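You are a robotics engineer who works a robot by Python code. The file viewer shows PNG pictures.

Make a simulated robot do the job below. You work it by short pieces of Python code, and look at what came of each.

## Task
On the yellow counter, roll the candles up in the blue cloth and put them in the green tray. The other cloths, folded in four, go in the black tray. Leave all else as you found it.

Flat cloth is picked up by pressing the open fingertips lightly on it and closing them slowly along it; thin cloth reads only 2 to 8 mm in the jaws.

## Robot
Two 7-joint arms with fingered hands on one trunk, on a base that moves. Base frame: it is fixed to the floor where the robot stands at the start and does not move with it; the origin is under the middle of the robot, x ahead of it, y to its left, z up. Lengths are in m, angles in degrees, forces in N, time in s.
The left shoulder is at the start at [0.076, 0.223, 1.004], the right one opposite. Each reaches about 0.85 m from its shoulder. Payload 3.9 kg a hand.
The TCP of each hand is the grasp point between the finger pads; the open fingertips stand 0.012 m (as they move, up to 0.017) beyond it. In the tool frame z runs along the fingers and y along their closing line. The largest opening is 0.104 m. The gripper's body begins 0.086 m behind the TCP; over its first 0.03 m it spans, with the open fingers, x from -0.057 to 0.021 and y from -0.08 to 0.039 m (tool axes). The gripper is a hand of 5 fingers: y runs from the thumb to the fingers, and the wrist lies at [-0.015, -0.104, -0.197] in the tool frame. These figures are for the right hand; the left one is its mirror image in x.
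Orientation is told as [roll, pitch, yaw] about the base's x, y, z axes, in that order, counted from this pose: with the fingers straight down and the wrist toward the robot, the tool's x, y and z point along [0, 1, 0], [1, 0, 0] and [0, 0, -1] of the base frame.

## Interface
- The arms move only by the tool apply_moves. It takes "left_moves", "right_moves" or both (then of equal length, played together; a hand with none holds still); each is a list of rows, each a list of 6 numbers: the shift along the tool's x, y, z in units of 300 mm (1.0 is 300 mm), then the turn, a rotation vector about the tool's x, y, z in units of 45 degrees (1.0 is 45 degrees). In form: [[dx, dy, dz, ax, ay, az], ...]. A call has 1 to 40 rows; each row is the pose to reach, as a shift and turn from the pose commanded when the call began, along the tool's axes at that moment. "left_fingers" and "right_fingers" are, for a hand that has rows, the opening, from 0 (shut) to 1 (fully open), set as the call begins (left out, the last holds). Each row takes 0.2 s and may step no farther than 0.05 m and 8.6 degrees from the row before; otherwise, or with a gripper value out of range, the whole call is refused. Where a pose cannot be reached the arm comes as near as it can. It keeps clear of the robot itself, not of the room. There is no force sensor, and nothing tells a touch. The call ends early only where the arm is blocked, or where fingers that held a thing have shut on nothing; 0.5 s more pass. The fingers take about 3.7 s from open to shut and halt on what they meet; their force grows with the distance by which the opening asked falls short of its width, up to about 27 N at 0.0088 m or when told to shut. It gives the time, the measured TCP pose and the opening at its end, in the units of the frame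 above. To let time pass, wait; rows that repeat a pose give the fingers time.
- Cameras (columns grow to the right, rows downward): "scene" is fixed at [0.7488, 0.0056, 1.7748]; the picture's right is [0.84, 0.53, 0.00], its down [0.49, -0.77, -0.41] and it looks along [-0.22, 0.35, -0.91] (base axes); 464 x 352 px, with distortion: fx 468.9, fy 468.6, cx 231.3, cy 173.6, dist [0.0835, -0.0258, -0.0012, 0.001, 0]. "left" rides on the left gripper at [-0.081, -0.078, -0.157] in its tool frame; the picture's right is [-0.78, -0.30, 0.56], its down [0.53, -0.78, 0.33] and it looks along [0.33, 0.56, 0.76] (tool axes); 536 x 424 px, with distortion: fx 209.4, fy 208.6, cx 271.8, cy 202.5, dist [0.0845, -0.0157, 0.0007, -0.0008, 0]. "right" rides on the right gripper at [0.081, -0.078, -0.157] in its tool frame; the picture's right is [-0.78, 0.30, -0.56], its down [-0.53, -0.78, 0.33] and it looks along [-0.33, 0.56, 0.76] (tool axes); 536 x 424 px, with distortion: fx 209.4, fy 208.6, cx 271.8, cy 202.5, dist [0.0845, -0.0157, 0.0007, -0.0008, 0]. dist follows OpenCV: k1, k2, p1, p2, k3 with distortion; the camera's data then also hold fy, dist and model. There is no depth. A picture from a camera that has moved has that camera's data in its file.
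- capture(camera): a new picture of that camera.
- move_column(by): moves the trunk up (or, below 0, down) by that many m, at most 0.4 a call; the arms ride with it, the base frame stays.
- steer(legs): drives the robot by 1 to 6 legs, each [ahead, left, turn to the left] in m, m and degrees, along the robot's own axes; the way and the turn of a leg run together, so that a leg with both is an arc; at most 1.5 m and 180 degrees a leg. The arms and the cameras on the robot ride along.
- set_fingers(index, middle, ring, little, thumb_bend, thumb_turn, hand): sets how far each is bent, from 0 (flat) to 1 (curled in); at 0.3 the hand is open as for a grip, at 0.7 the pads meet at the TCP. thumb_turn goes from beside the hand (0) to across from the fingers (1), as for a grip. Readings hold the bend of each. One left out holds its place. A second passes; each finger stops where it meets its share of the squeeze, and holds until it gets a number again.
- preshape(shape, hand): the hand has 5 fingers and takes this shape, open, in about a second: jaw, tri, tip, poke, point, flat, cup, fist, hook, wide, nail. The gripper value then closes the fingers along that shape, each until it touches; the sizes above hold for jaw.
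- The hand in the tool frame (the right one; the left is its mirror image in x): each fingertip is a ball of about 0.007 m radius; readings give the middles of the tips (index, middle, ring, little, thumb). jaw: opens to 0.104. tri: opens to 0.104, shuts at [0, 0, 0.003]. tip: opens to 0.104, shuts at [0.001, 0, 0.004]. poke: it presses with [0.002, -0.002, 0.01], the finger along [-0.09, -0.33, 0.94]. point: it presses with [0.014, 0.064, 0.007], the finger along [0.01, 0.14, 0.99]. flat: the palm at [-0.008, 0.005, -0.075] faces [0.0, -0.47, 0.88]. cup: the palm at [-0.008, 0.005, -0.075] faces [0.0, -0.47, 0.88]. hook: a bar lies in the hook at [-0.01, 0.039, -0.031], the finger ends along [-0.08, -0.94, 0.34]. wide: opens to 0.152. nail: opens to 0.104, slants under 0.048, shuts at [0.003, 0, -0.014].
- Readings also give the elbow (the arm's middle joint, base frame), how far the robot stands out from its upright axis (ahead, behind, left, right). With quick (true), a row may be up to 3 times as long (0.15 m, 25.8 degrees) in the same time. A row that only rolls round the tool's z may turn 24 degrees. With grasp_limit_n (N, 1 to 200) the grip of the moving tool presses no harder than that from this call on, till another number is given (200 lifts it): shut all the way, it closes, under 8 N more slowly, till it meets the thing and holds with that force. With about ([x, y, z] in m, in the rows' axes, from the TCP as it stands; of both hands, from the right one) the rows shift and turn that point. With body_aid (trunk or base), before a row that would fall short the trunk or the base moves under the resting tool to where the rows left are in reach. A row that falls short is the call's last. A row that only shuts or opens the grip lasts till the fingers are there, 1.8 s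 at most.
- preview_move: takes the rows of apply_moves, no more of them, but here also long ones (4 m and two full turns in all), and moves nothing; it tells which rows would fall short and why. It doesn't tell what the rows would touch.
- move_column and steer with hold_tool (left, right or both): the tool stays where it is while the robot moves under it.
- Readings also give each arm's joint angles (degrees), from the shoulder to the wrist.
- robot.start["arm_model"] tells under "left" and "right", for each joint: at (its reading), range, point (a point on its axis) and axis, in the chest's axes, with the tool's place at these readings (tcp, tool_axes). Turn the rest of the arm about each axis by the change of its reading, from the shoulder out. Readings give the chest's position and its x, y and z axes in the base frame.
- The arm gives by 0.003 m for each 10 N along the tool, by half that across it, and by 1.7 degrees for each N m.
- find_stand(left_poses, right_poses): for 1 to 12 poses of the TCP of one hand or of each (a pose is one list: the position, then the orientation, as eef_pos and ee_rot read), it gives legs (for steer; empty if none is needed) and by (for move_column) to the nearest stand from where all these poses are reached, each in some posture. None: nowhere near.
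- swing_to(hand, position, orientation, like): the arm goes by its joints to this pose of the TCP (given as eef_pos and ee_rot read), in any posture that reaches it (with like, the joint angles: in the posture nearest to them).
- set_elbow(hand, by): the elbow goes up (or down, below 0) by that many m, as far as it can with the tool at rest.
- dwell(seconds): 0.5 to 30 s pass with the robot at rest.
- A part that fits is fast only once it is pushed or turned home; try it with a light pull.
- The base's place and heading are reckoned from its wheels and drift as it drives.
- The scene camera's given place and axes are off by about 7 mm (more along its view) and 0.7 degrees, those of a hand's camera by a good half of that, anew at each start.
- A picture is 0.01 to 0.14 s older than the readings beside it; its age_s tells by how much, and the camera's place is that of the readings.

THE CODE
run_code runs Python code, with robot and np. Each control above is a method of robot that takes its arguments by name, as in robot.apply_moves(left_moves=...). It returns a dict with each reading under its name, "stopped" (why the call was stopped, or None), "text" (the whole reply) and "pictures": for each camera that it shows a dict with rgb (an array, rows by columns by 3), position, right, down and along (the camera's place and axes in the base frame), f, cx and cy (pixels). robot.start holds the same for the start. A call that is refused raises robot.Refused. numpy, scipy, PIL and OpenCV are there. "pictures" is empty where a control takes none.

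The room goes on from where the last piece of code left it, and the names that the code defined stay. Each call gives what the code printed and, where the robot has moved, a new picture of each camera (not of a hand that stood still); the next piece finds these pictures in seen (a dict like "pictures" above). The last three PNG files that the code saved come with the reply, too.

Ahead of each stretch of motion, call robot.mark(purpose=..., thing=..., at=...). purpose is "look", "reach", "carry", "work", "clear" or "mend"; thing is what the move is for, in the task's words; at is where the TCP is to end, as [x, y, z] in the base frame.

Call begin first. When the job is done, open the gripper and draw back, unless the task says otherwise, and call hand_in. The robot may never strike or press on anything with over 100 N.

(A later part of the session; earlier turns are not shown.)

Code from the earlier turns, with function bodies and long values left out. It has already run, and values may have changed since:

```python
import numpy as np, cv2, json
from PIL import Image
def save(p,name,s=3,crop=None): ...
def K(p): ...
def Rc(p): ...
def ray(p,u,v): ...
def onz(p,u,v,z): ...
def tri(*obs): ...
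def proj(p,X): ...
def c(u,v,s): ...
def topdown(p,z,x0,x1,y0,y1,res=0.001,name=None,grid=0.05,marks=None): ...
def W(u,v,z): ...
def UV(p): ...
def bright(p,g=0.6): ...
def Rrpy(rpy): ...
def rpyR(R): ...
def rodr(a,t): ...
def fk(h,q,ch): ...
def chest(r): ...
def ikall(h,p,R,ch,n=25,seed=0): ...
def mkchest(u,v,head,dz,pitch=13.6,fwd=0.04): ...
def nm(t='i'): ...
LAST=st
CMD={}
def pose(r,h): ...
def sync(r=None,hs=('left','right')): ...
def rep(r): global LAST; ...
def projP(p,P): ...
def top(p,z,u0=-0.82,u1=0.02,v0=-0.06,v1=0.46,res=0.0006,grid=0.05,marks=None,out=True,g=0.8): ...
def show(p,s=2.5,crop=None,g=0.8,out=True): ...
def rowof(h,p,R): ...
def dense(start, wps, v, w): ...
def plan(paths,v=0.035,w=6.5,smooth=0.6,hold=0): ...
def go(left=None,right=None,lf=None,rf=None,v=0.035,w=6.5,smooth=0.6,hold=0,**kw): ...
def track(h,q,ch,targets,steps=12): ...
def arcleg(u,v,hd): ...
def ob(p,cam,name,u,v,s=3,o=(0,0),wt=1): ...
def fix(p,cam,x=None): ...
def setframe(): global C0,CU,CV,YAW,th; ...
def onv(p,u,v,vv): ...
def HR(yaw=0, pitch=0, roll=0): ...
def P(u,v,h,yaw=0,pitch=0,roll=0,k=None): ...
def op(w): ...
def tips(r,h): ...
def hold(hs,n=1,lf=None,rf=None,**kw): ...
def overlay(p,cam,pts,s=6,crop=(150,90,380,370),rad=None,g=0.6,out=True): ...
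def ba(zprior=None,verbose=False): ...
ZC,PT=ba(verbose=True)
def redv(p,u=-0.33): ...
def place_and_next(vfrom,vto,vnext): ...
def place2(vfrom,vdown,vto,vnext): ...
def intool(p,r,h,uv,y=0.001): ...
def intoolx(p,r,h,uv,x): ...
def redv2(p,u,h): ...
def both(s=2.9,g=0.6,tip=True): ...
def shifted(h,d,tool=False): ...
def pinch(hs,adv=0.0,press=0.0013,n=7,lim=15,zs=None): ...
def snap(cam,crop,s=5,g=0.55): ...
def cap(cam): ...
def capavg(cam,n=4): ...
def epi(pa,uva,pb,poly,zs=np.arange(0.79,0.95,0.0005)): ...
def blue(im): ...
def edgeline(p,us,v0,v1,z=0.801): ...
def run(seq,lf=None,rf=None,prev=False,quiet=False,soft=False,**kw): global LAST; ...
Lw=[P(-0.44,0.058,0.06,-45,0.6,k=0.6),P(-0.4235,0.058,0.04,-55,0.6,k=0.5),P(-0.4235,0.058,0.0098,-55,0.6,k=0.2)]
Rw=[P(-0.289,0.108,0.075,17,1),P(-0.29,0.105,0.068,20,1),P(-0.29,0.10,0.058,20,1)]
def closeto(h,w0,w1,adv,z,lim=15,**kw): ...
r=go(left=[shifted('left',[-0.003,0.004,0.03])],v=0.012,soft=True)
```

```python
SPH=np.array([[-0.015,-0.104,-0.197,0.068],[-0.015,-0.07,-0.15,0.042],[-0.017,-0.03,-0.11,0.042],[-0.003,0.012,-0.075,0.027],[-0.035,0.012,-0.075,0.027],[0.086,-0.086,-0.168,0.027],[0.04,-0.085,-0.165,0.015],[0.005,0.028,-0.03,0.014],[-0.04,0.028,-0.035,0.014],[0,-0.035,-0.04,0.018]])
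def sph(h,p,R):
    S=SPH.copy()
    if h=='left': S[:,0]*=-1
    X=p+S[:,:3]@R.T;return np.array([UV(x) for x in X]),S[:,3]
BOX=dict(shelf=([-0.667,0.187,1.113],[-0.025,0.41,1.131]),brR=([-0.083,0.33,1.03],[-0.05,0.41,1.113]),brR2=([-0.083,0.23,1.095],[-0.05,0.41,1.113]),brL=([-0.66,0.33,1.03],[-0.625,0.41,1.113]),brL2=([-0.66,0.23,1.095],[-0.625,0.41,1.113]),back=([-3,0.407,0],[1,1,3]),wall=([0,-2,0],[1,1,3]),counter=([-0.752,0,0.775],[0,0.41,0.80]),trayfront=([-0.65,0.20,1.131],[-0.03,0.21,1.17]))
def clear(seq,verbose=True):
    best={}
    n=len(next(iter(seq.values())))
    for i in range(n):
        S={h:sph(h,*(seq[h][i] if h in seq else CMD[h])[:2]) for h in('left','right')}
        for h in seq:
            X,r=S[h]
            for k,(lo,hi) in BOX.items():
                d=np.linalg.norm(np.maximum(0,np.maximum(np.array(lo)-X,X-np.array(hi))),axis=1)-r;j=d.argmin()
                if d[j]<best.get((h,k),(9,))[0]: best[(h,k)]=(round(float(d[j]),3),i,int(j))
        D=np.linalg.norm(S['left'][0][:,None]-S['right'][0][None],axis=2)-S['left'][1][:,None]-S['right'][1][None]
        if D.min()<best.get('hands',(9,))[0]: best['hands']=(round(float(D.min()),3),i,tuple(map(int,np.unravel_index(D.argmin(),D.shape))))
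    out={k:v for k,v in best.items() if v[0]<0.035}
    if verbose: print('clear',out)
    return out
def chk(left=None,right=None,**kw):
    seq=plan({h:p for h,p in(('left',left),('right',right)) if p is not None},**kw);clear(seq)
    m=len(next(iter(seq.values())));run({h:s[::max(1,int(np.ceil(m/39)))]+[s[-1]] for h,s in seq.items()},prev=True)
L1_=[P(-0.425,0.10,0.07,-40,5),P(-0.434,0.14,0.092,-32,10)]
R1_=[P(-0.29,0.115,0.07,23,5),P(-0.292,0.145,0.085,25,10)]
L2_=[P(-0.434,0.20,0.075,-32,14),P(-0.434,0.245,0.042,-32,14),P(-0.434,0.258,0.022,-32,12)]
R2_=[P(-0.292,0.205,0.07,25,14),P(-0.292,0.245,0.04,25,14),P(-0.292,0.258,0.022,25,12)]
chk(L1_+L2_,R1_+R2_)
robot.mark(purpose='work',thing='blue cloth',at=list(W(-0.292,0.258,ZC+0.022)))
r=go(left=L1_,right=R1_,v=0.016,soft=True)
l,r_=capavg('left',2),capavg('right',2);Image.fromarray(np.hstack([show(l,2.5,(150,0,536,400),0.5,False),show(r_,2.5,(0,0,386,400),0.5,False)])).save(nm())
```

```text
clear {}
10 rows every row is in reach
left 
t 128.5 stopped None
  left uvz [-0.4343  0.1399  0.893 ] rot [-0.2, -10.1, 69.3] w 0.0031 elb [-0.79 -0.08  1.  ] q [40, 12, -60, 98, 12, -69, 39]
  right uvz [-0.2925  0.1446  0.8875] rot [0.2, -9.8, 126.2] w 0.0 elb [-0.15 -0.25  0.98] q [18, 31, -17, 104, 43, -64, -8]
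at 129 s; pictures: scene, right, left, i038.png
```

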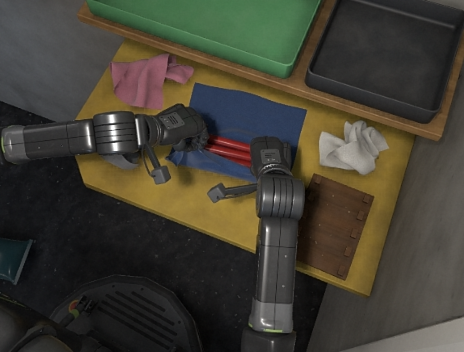

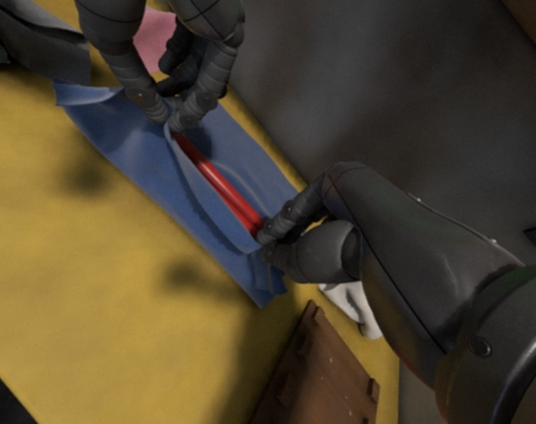

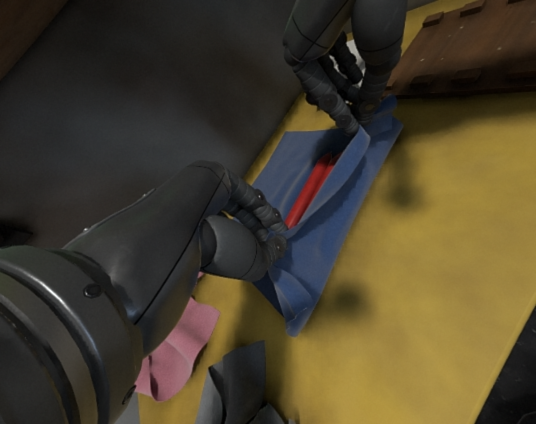

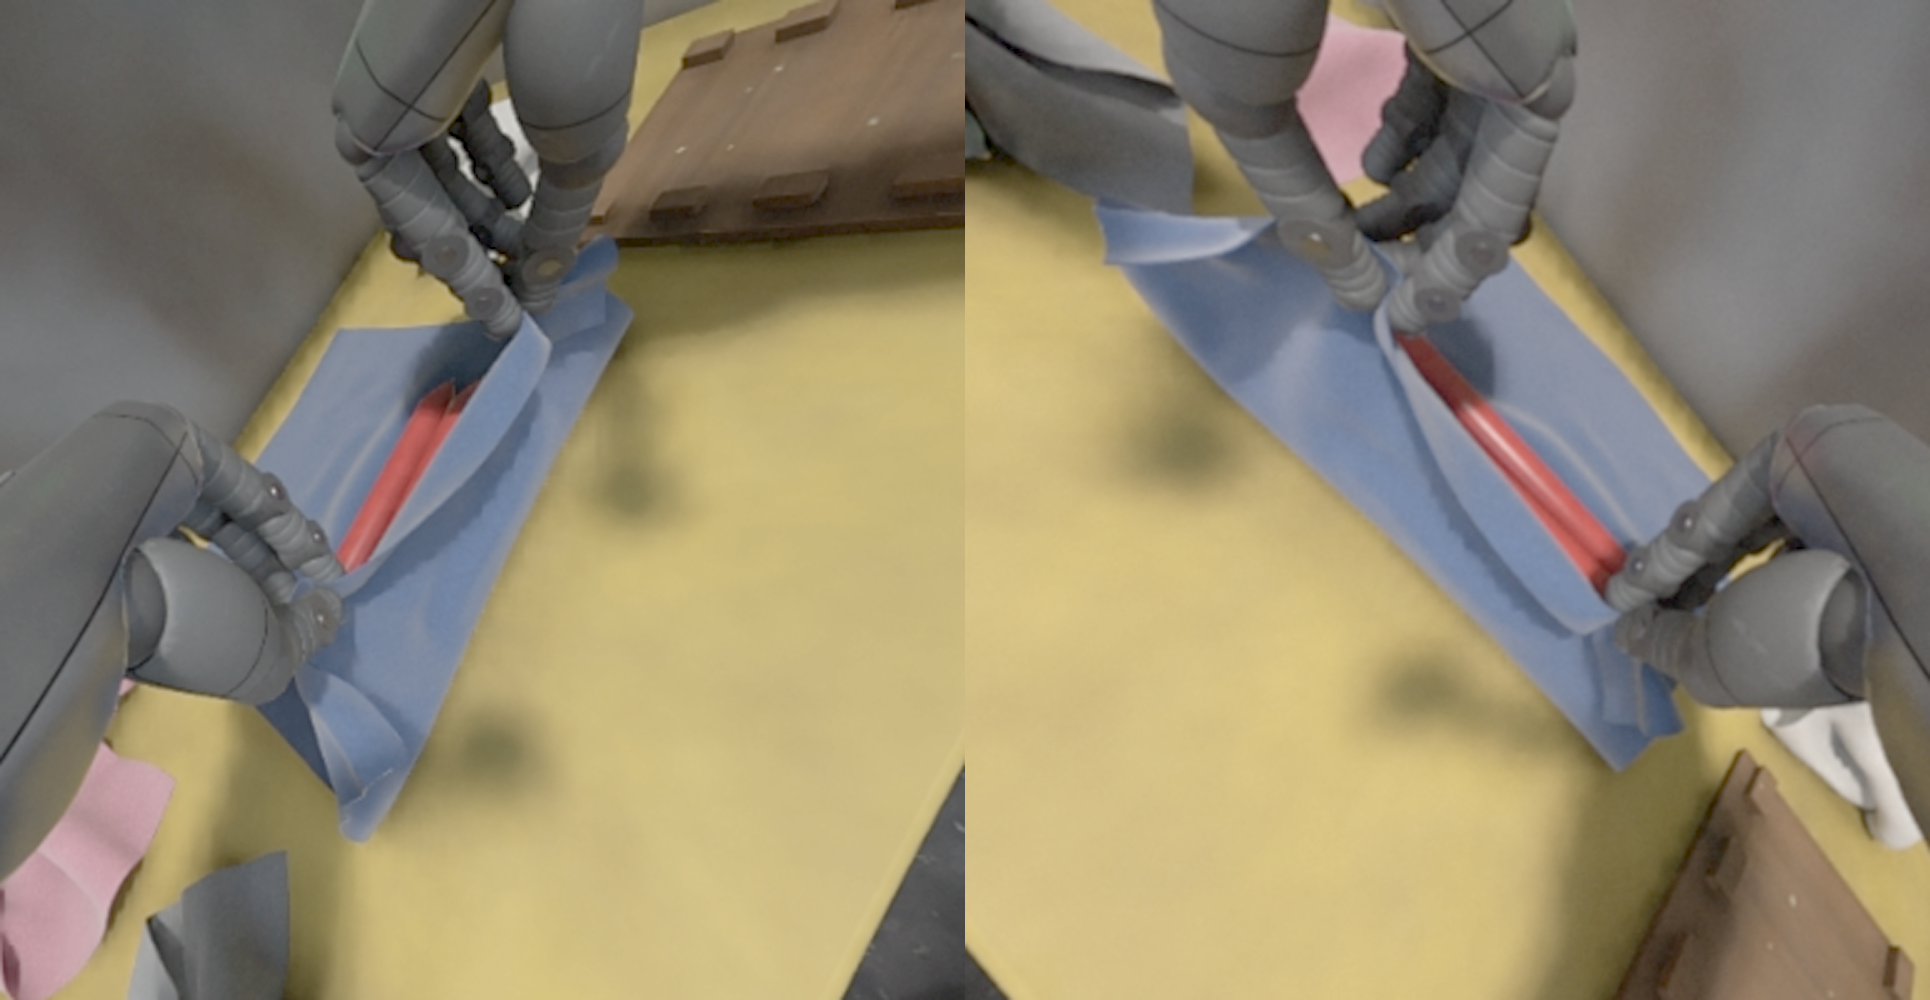

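```python
L2_=[P(-0.438,0.20,0.075,-32,14),P(-0.44,0.245,0.042,-32,14),P(-0.44,0.256,0.022,-32,12)]
R2_=[P(-0.292,0.205,0.07,25,14),P(-0.293,0.245,0.04,25,14),P(-0.293,0.256,0.022,25,12)]
r=go(left=L2_,right=R2_,v=0.014,soft=True)
def lr(s=2.5,g=0.5):
    global l,r_
    l,r_=capavg('left',2),capavg('right',2);Image.fromarray(np.hstack([show(l,s,(150,0,536,424),g,False),show(r_,s,(0,0,386,424),g,False)])).save(nm())
lr()
```

```text
t 131.5 stopped None
  left uvz [-0.4401  0.2561  0.8237] rot [-0.2, -12.2, 69.5] w 0.0031 elb [-0.76 -0.06  1.02] q [46, 6, -59, 63, 19, -42, 30]
  right uvz [-0.2938  0.2564  0.8264] rot [0.1, -12.0, 126.3] w 0.0 elb [-0.2  -0.17  0.99] q [33, 21, -22, 69, 47, -48, -25]
at 132 s; pictures: scene, right, left, i039.png
```

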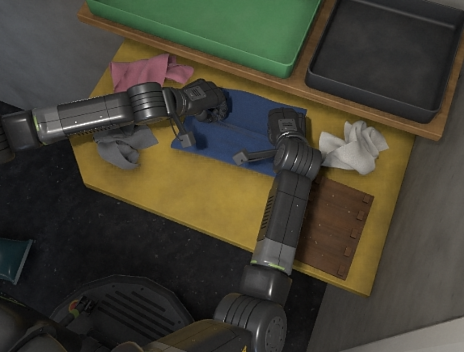

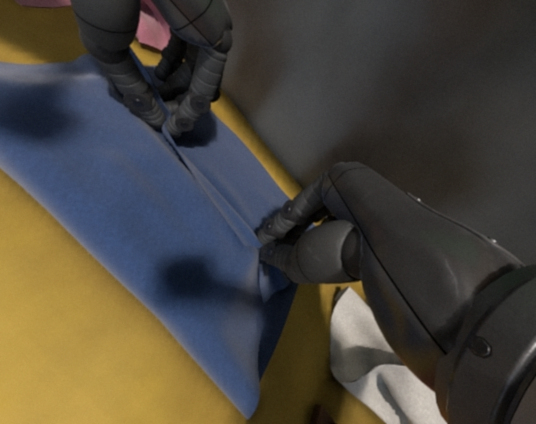

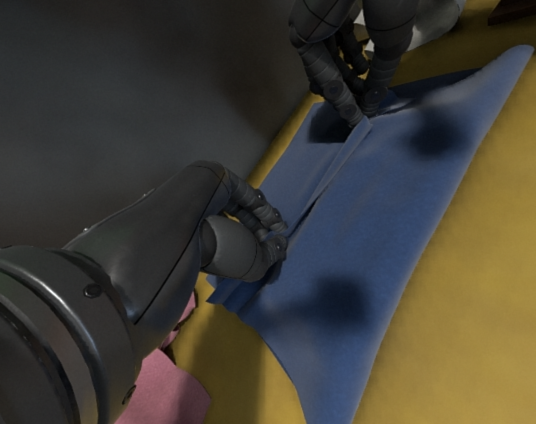

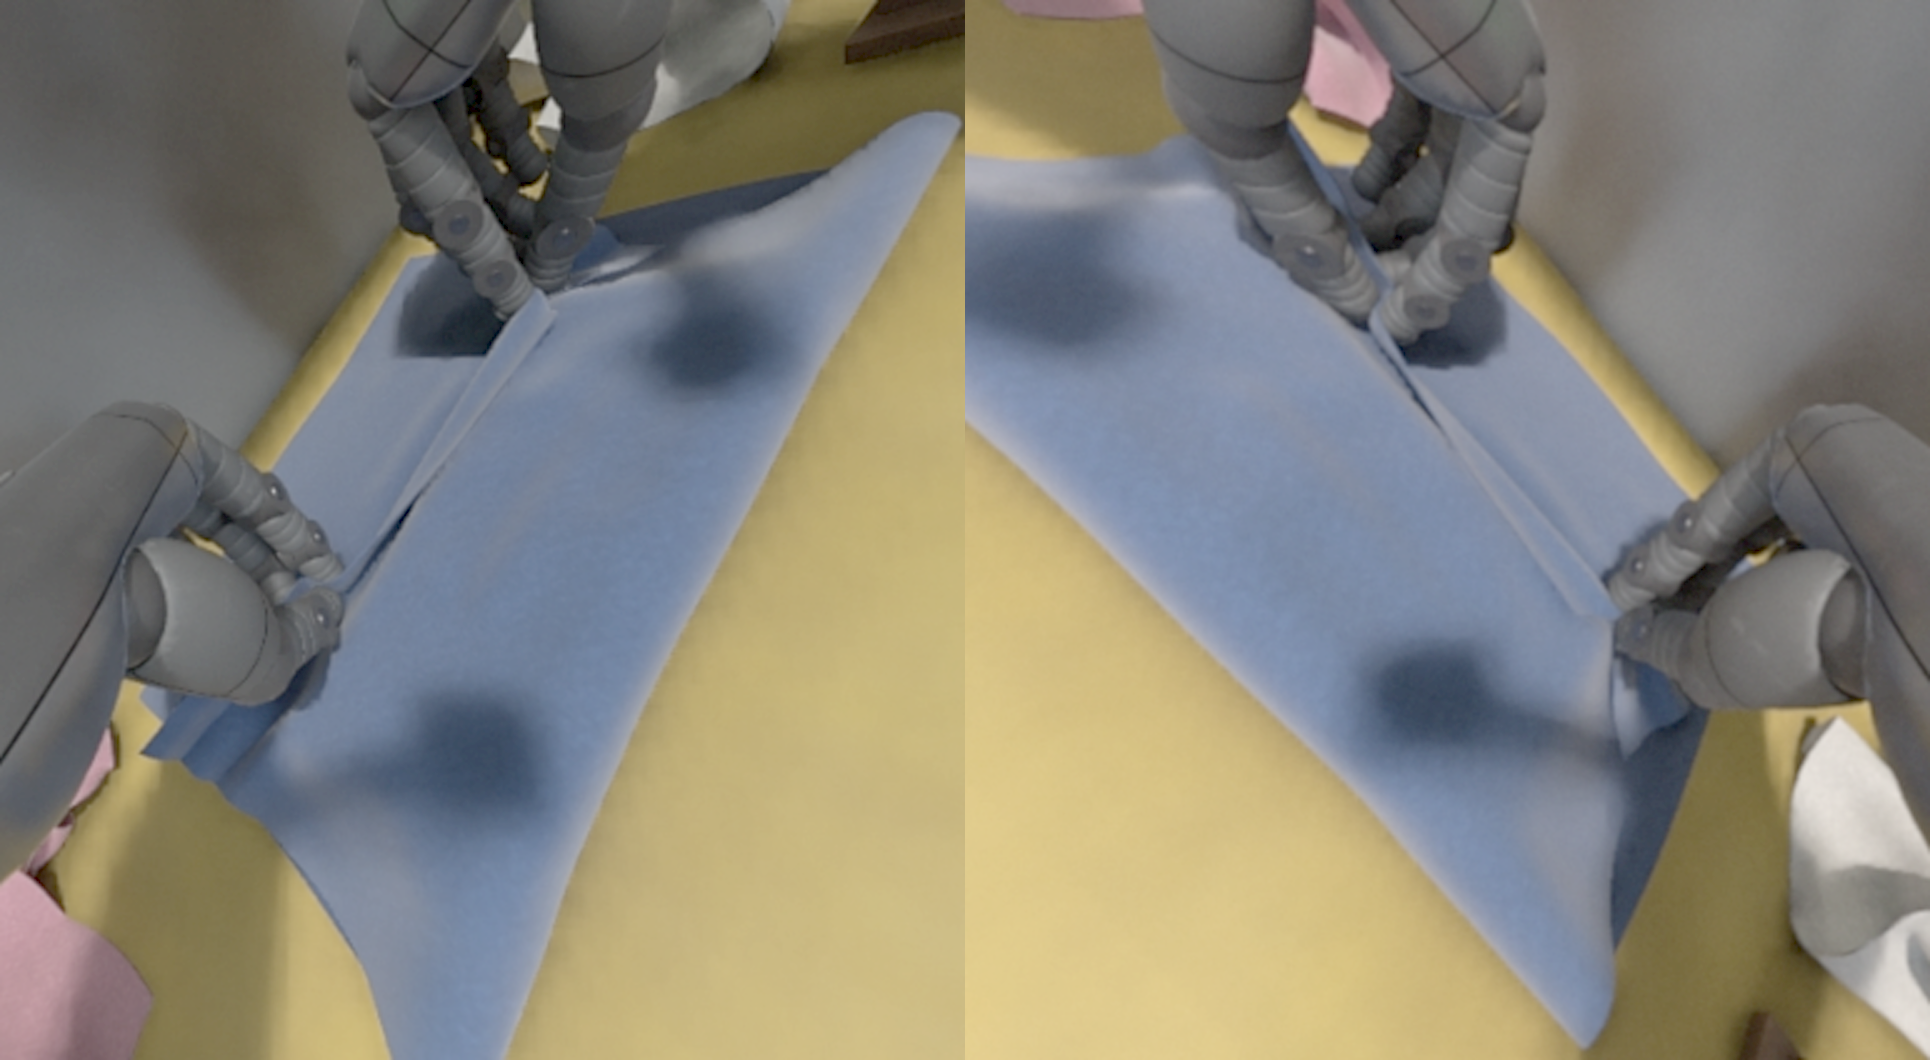

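```python
robot.mark(purpose='clear',thing='blue cloth',at=list(W(-0.28,0.12,ZC+0.10)))
r=go(left=[P(-0.44,0.263,0.022,-32,12)],right=[P(-0.293,0.263,0.0235,25,12)],lf=op(0.03),rf=op(0.03),v=0.003,quiet=True)
Lw=[P(-0.445,0.255,0.06,-32,14,k=0.5),P(-0.52,0.16,0.10,-35,10),P(-0.59,0.12,0.10,-35,5)]
Rw=[P(-0.29,0.255,0.06,25,14,k=0.5),P(-0.26,0.17,0.09,15,10),P(-0.22,0.10,0.10,5,5)]
chk(Lw,Rw)
r=go(left=Lw,right=Rw,rf=1.0);lr();s=capavg('scene');top(s,0.815,-0.6,-0.18,0.05,0.4,0.0004,0.02,g=0.6);
```

```text
clear {('left', 'shelf'): (0.033, 3, 0)}
11 rows every row is in reach
left 
t 136.1 stopped None
  left uvz [-0.5906  0.1195  0.9015] rot [0.0, -5.2, 66.7] w 0.0307 elb [-0.94 -0.11  1.03] q [37, 38, -54, 115, 31, -67, 33]
  right uvz [-0.2207  0.0989  0.9025] rot [0.1, -4.9, 106.6] w 0.0967 elb [-0.13 -0.3   0.98] q [10, 35, -8, 114, 32, -73, 10]
at 142 s; pictures: scene, right, left, i040.png, top041.png
```

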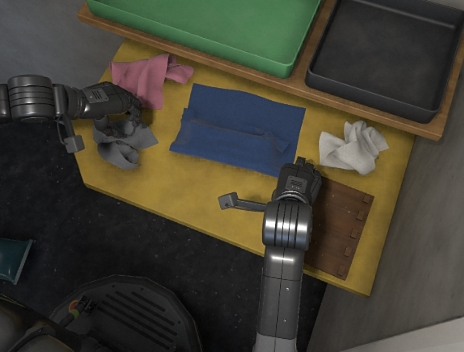

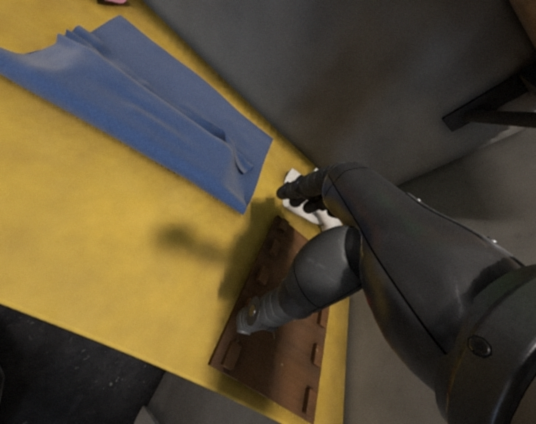

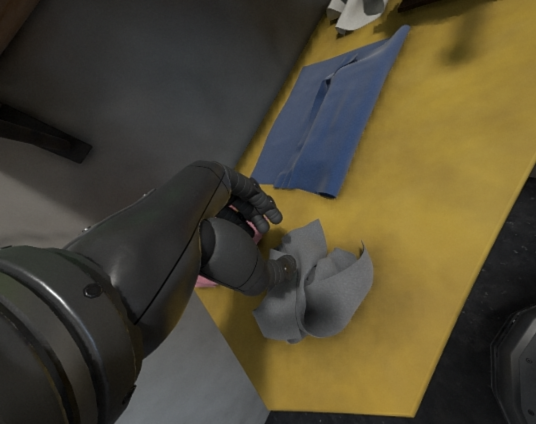

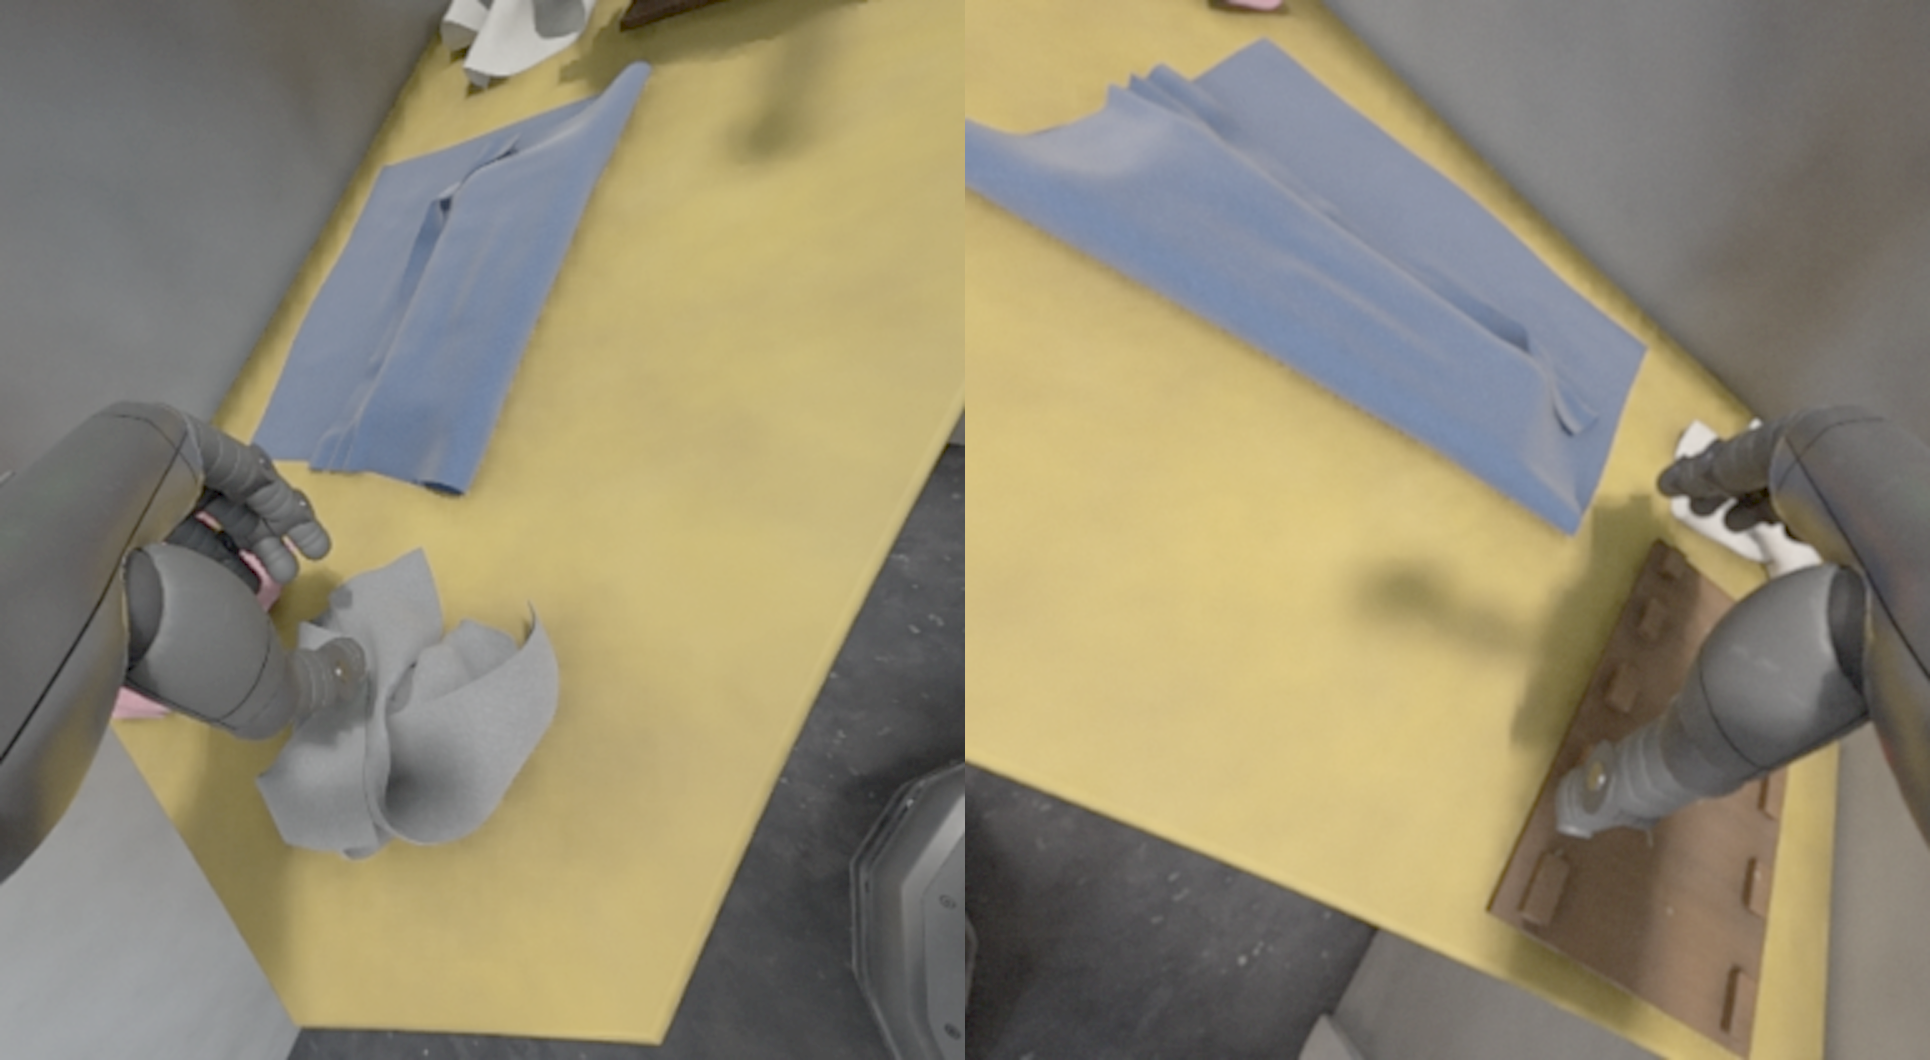

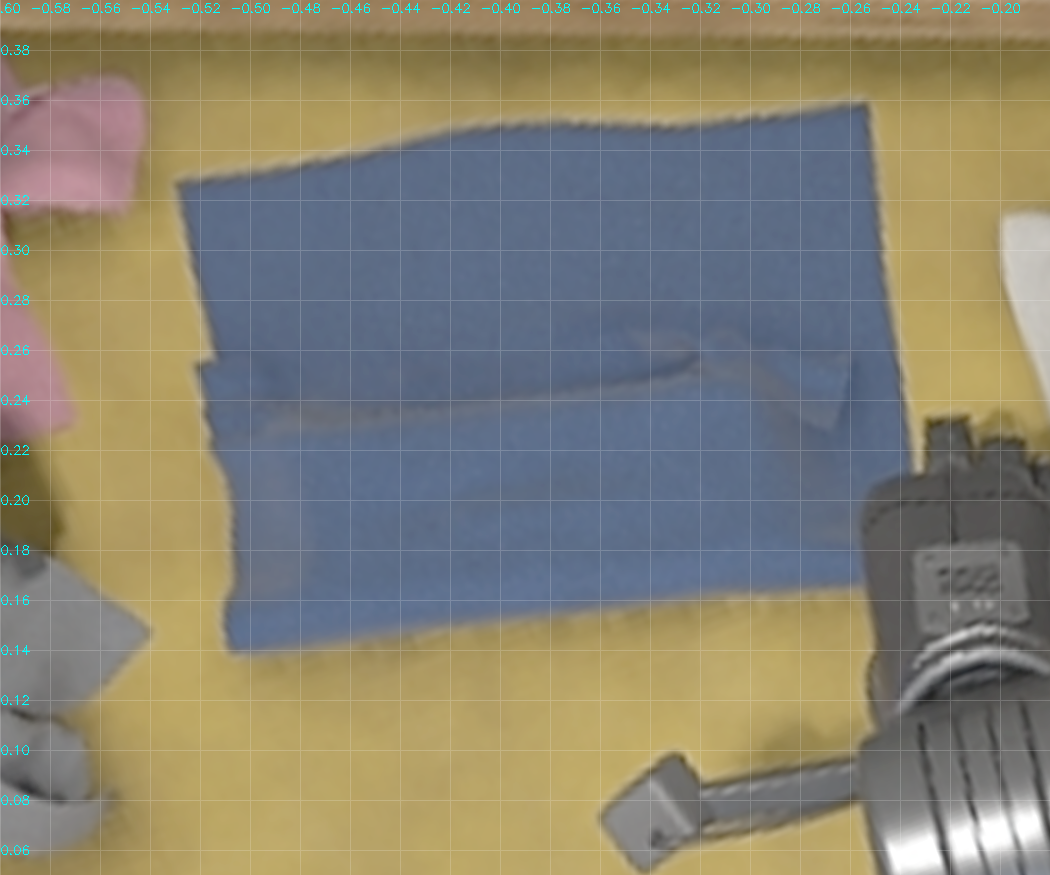

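```python
robot.mark(purpose='reach',thing='candles in the blue cloth',at=list(W(-0.39,0.199,ZC+0.012)))
Rw=[P(-0.33,0.18,0.075,6,2),P(-0.39,0.199,0.055,6,0.5),P(-0.39,0.199,0.012,6,0.5,k=0.3)]
chk(right=Rw)
r=go(right=Rw,rf=1.0);print(r['right_fingertips'])
ims=[snap('left',(270,40,440,220),5),snap('right',(140,120,330,300+0),5)]
robot.mark(purpose='work',thing='candles in the blue cloth',at=list(W(-0.39,0.199,ZC+0.012)))
r=hold(['right'],1,rf=op(0.062),grasp_limit_n=10,soft=True);print(r['right_fingertips'])
ims+=[snap('left',(270,40,440,220),5),snap('right',(140,120,330,300),5)]
Image.fromarray(np.vstack([np.hstack(ims[:2]),np.hstack(ims[2:])])).save(nm())
```

```text
clear {('right', 'counter'): (0.03, 11, 7)}
13 rows every row is in reach
right 
t 146.5 stopped None
  left uvz [-0.5904  0.1201  0.9014] rot [0.0, -5.2, 66.7] w 0.0307 elb [-0.94 -0.11  1.03] q [37, 38, -54, 115, 31, -67, 33]
  right uvz [-0.39    0.1986  0.8135] rot [-0.3, -0.5, 107.3] w 0.0967 elb [-0.25 -0.18  0.97] q [29, 12, -32, 84, 12, -67, 20]
[[0.0064, 0.0573, 0.0031], [-0.0109, 0.059, 0.0035], [-0.0278, 0.06, 0.0001], [-0.0427, 0.0575, -0.0191], [-0.0003, -0.0591, 0.0006]]
t 149.2 stopped None
  left uvz [-0.5904  0.1201  0.9014] rot [0.0, -5.2, 66.7] w 0.0307 elb [-0.94 -0.11  1.03] q [37, 38, -54, 115, 31, -67, 33]
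  right uvz [-0.3899  0.1986  0.8135] rot [-0.3, -0.6, 107.3] w 0.0809 elb [-0.25 -0.18  0.96] q [29, 12, -32, 84, 12, -66, 20]
[[0.006, 0.0476, 0.0044], [-0.0114, 0.0482, 0.004], [-0.0274, 0.0463, 0.0004], [-0.0424, 0.0444, -0.0133], [0.0016, -0.0485, 0.0035]]
at 149 s; pictures: scene, right, i042.png
```

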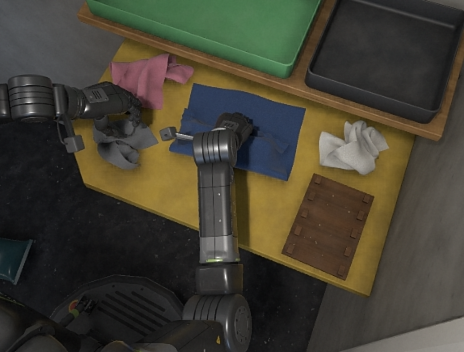

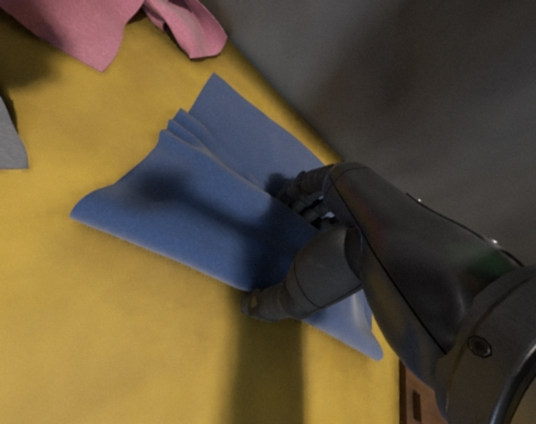

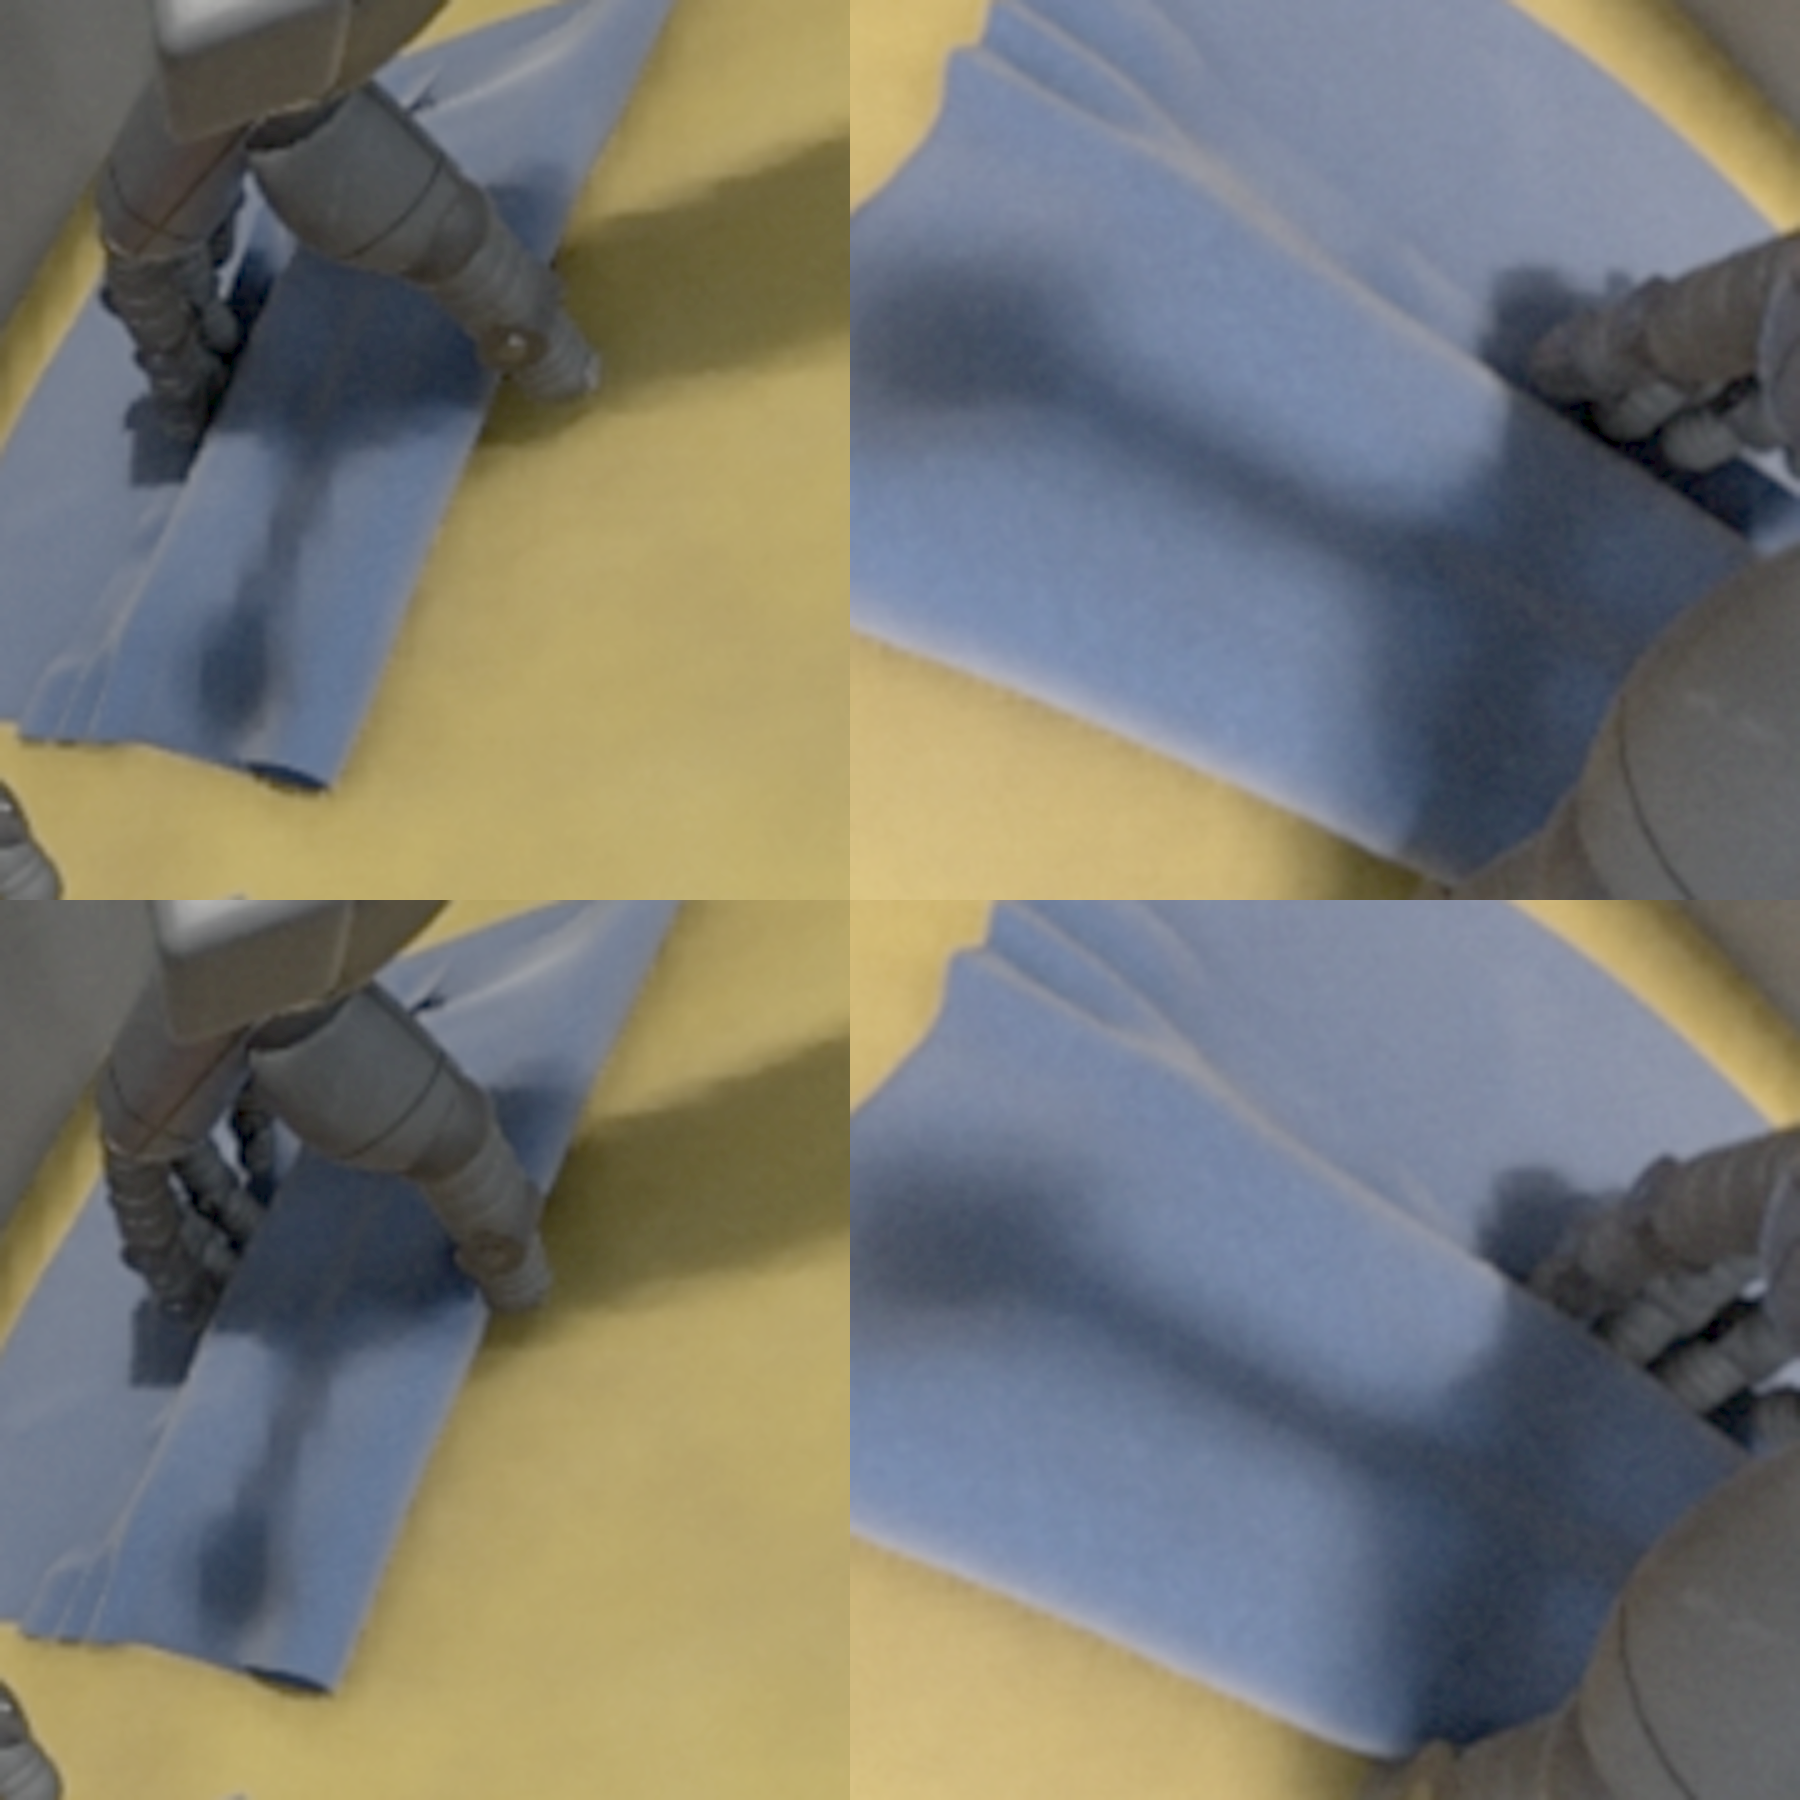

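```python
def pair(cl=(270,40,440,220),cr=(100,110,330,350)):
    a=snap('left',cl,5);b=snap('right',cr,900/(cr[3]-cr[1]))
    Image.fromarray(np.hstack([a[:900],b[:900]])).save(nm())
r=go(right=[P(-0.39,0.199,0.0098,6,0.5)],rf=op(0.036),grasp_limit_n=24,v=0.001,hold=4,soft=True);print(r['right_fingertips']);pair()
```

```text
t 151.4 stopped None
  left uvz [-0.5908  0.1193  0.9017] rot [0.0, -5.2, 66.7] w 0.0307 elb [-0.94 -0.11  1.03] q [37, 38, -54, 115, 31, -67, 33]
  right uvz [-0.3902  0.2013  0.8186] rot [-0.2, -1.1, 107.5] w 0.0369 elb [-0.25 -0.18  0.97] q [29, 12, -32, 84, 12, -66, 20]
[[0.0059, 0.0266, 0.0033], [-0.0106, 0.0281, 0.0031], [-0.0281, 0.0257, 0.0004], [-0.0423, 0.0227, -0.0121], [-0.0008, -0.0263, 0.0034]]
at 152 s; pictures: scene, right, i043.png
```

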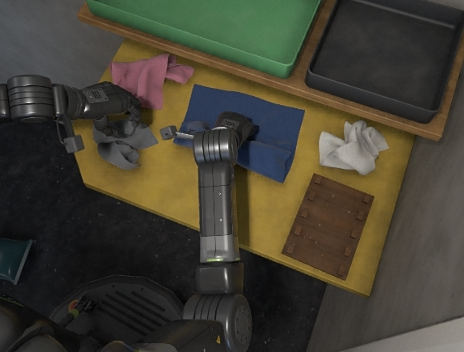

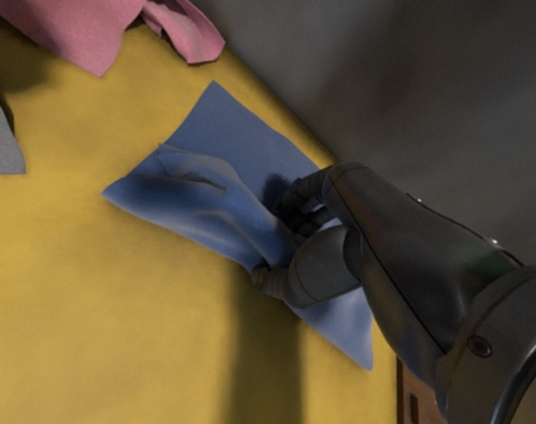

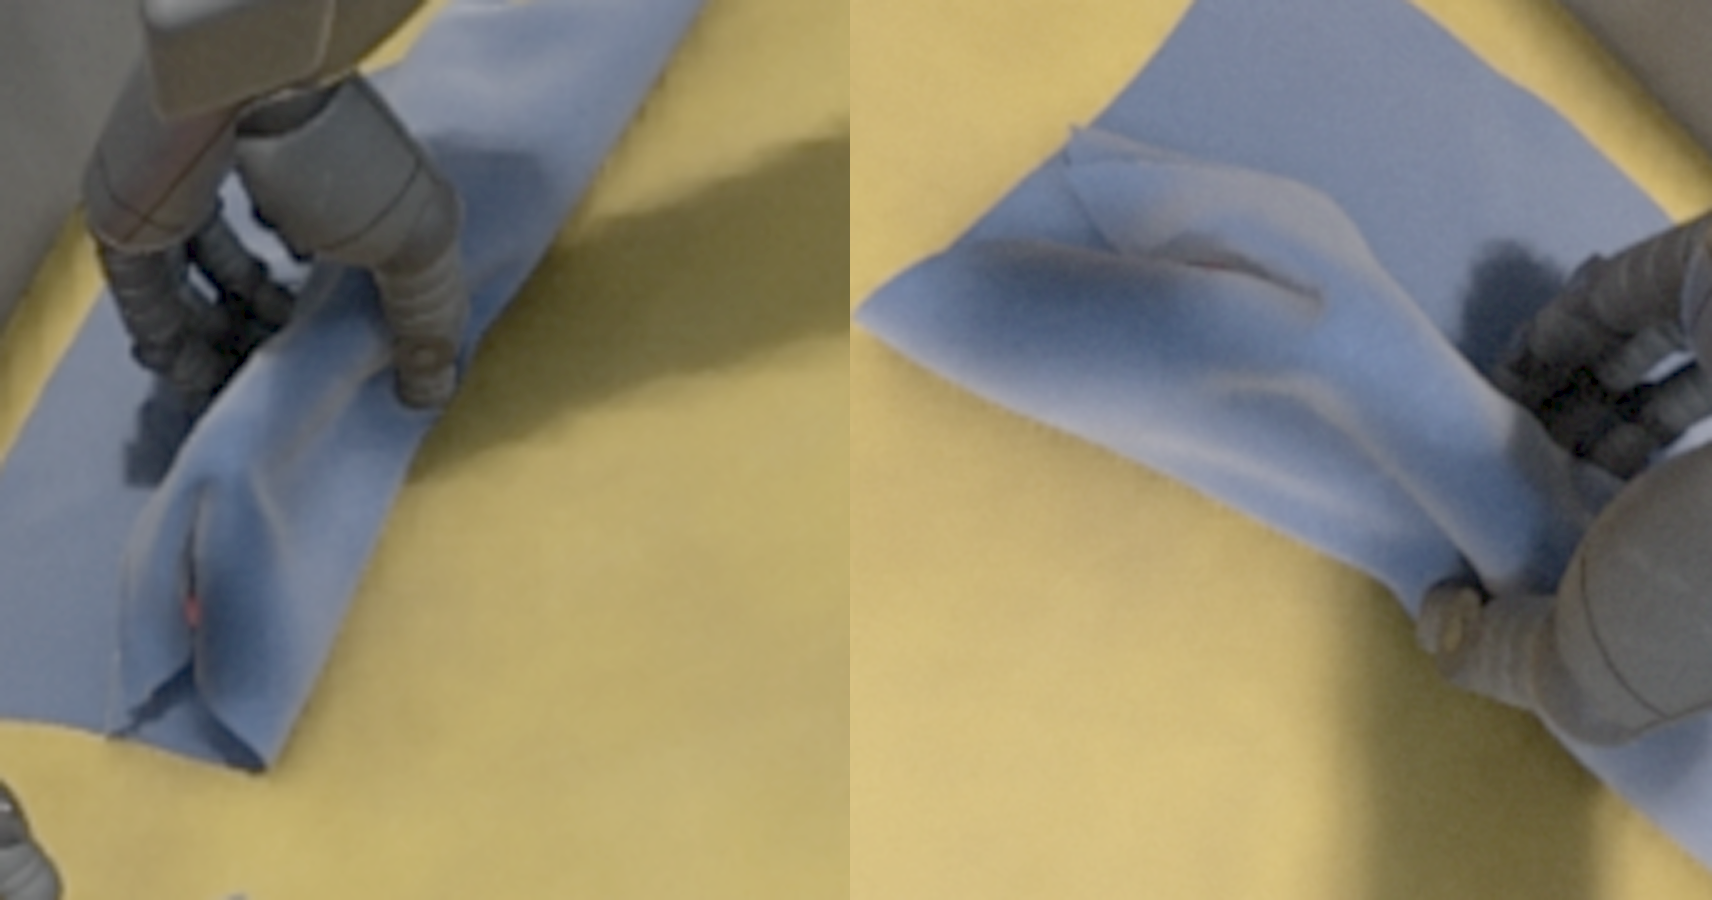

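```python
l,r_,s=capavg('left'),capavg('right'),capavg('scene')
show(l,8,(255,0,440,215),0.5);show(r_,5,(70,60,400,390),0.5);top(s,0.815,-0.58,-0.2,0.1,0.38,0.0003,0.02,g=0.55,marks=[UV(t) for t in tips(LAST,'right')]);
print([UV(t) for t in tips(LAST,'right')])
```

```text
[array([-0.3988,  0.2272,  0.8158]), array([-0.3826,  0.2304,  0.8161]), array([-0.3649,  0.2298,  0.8188]), array([-0.3505,  0.2281,  0.8313]), array([-0.3866,  0.1753,  0.8147])]
at 152 s; pictures: im044.png, im045.png, top046.png
```

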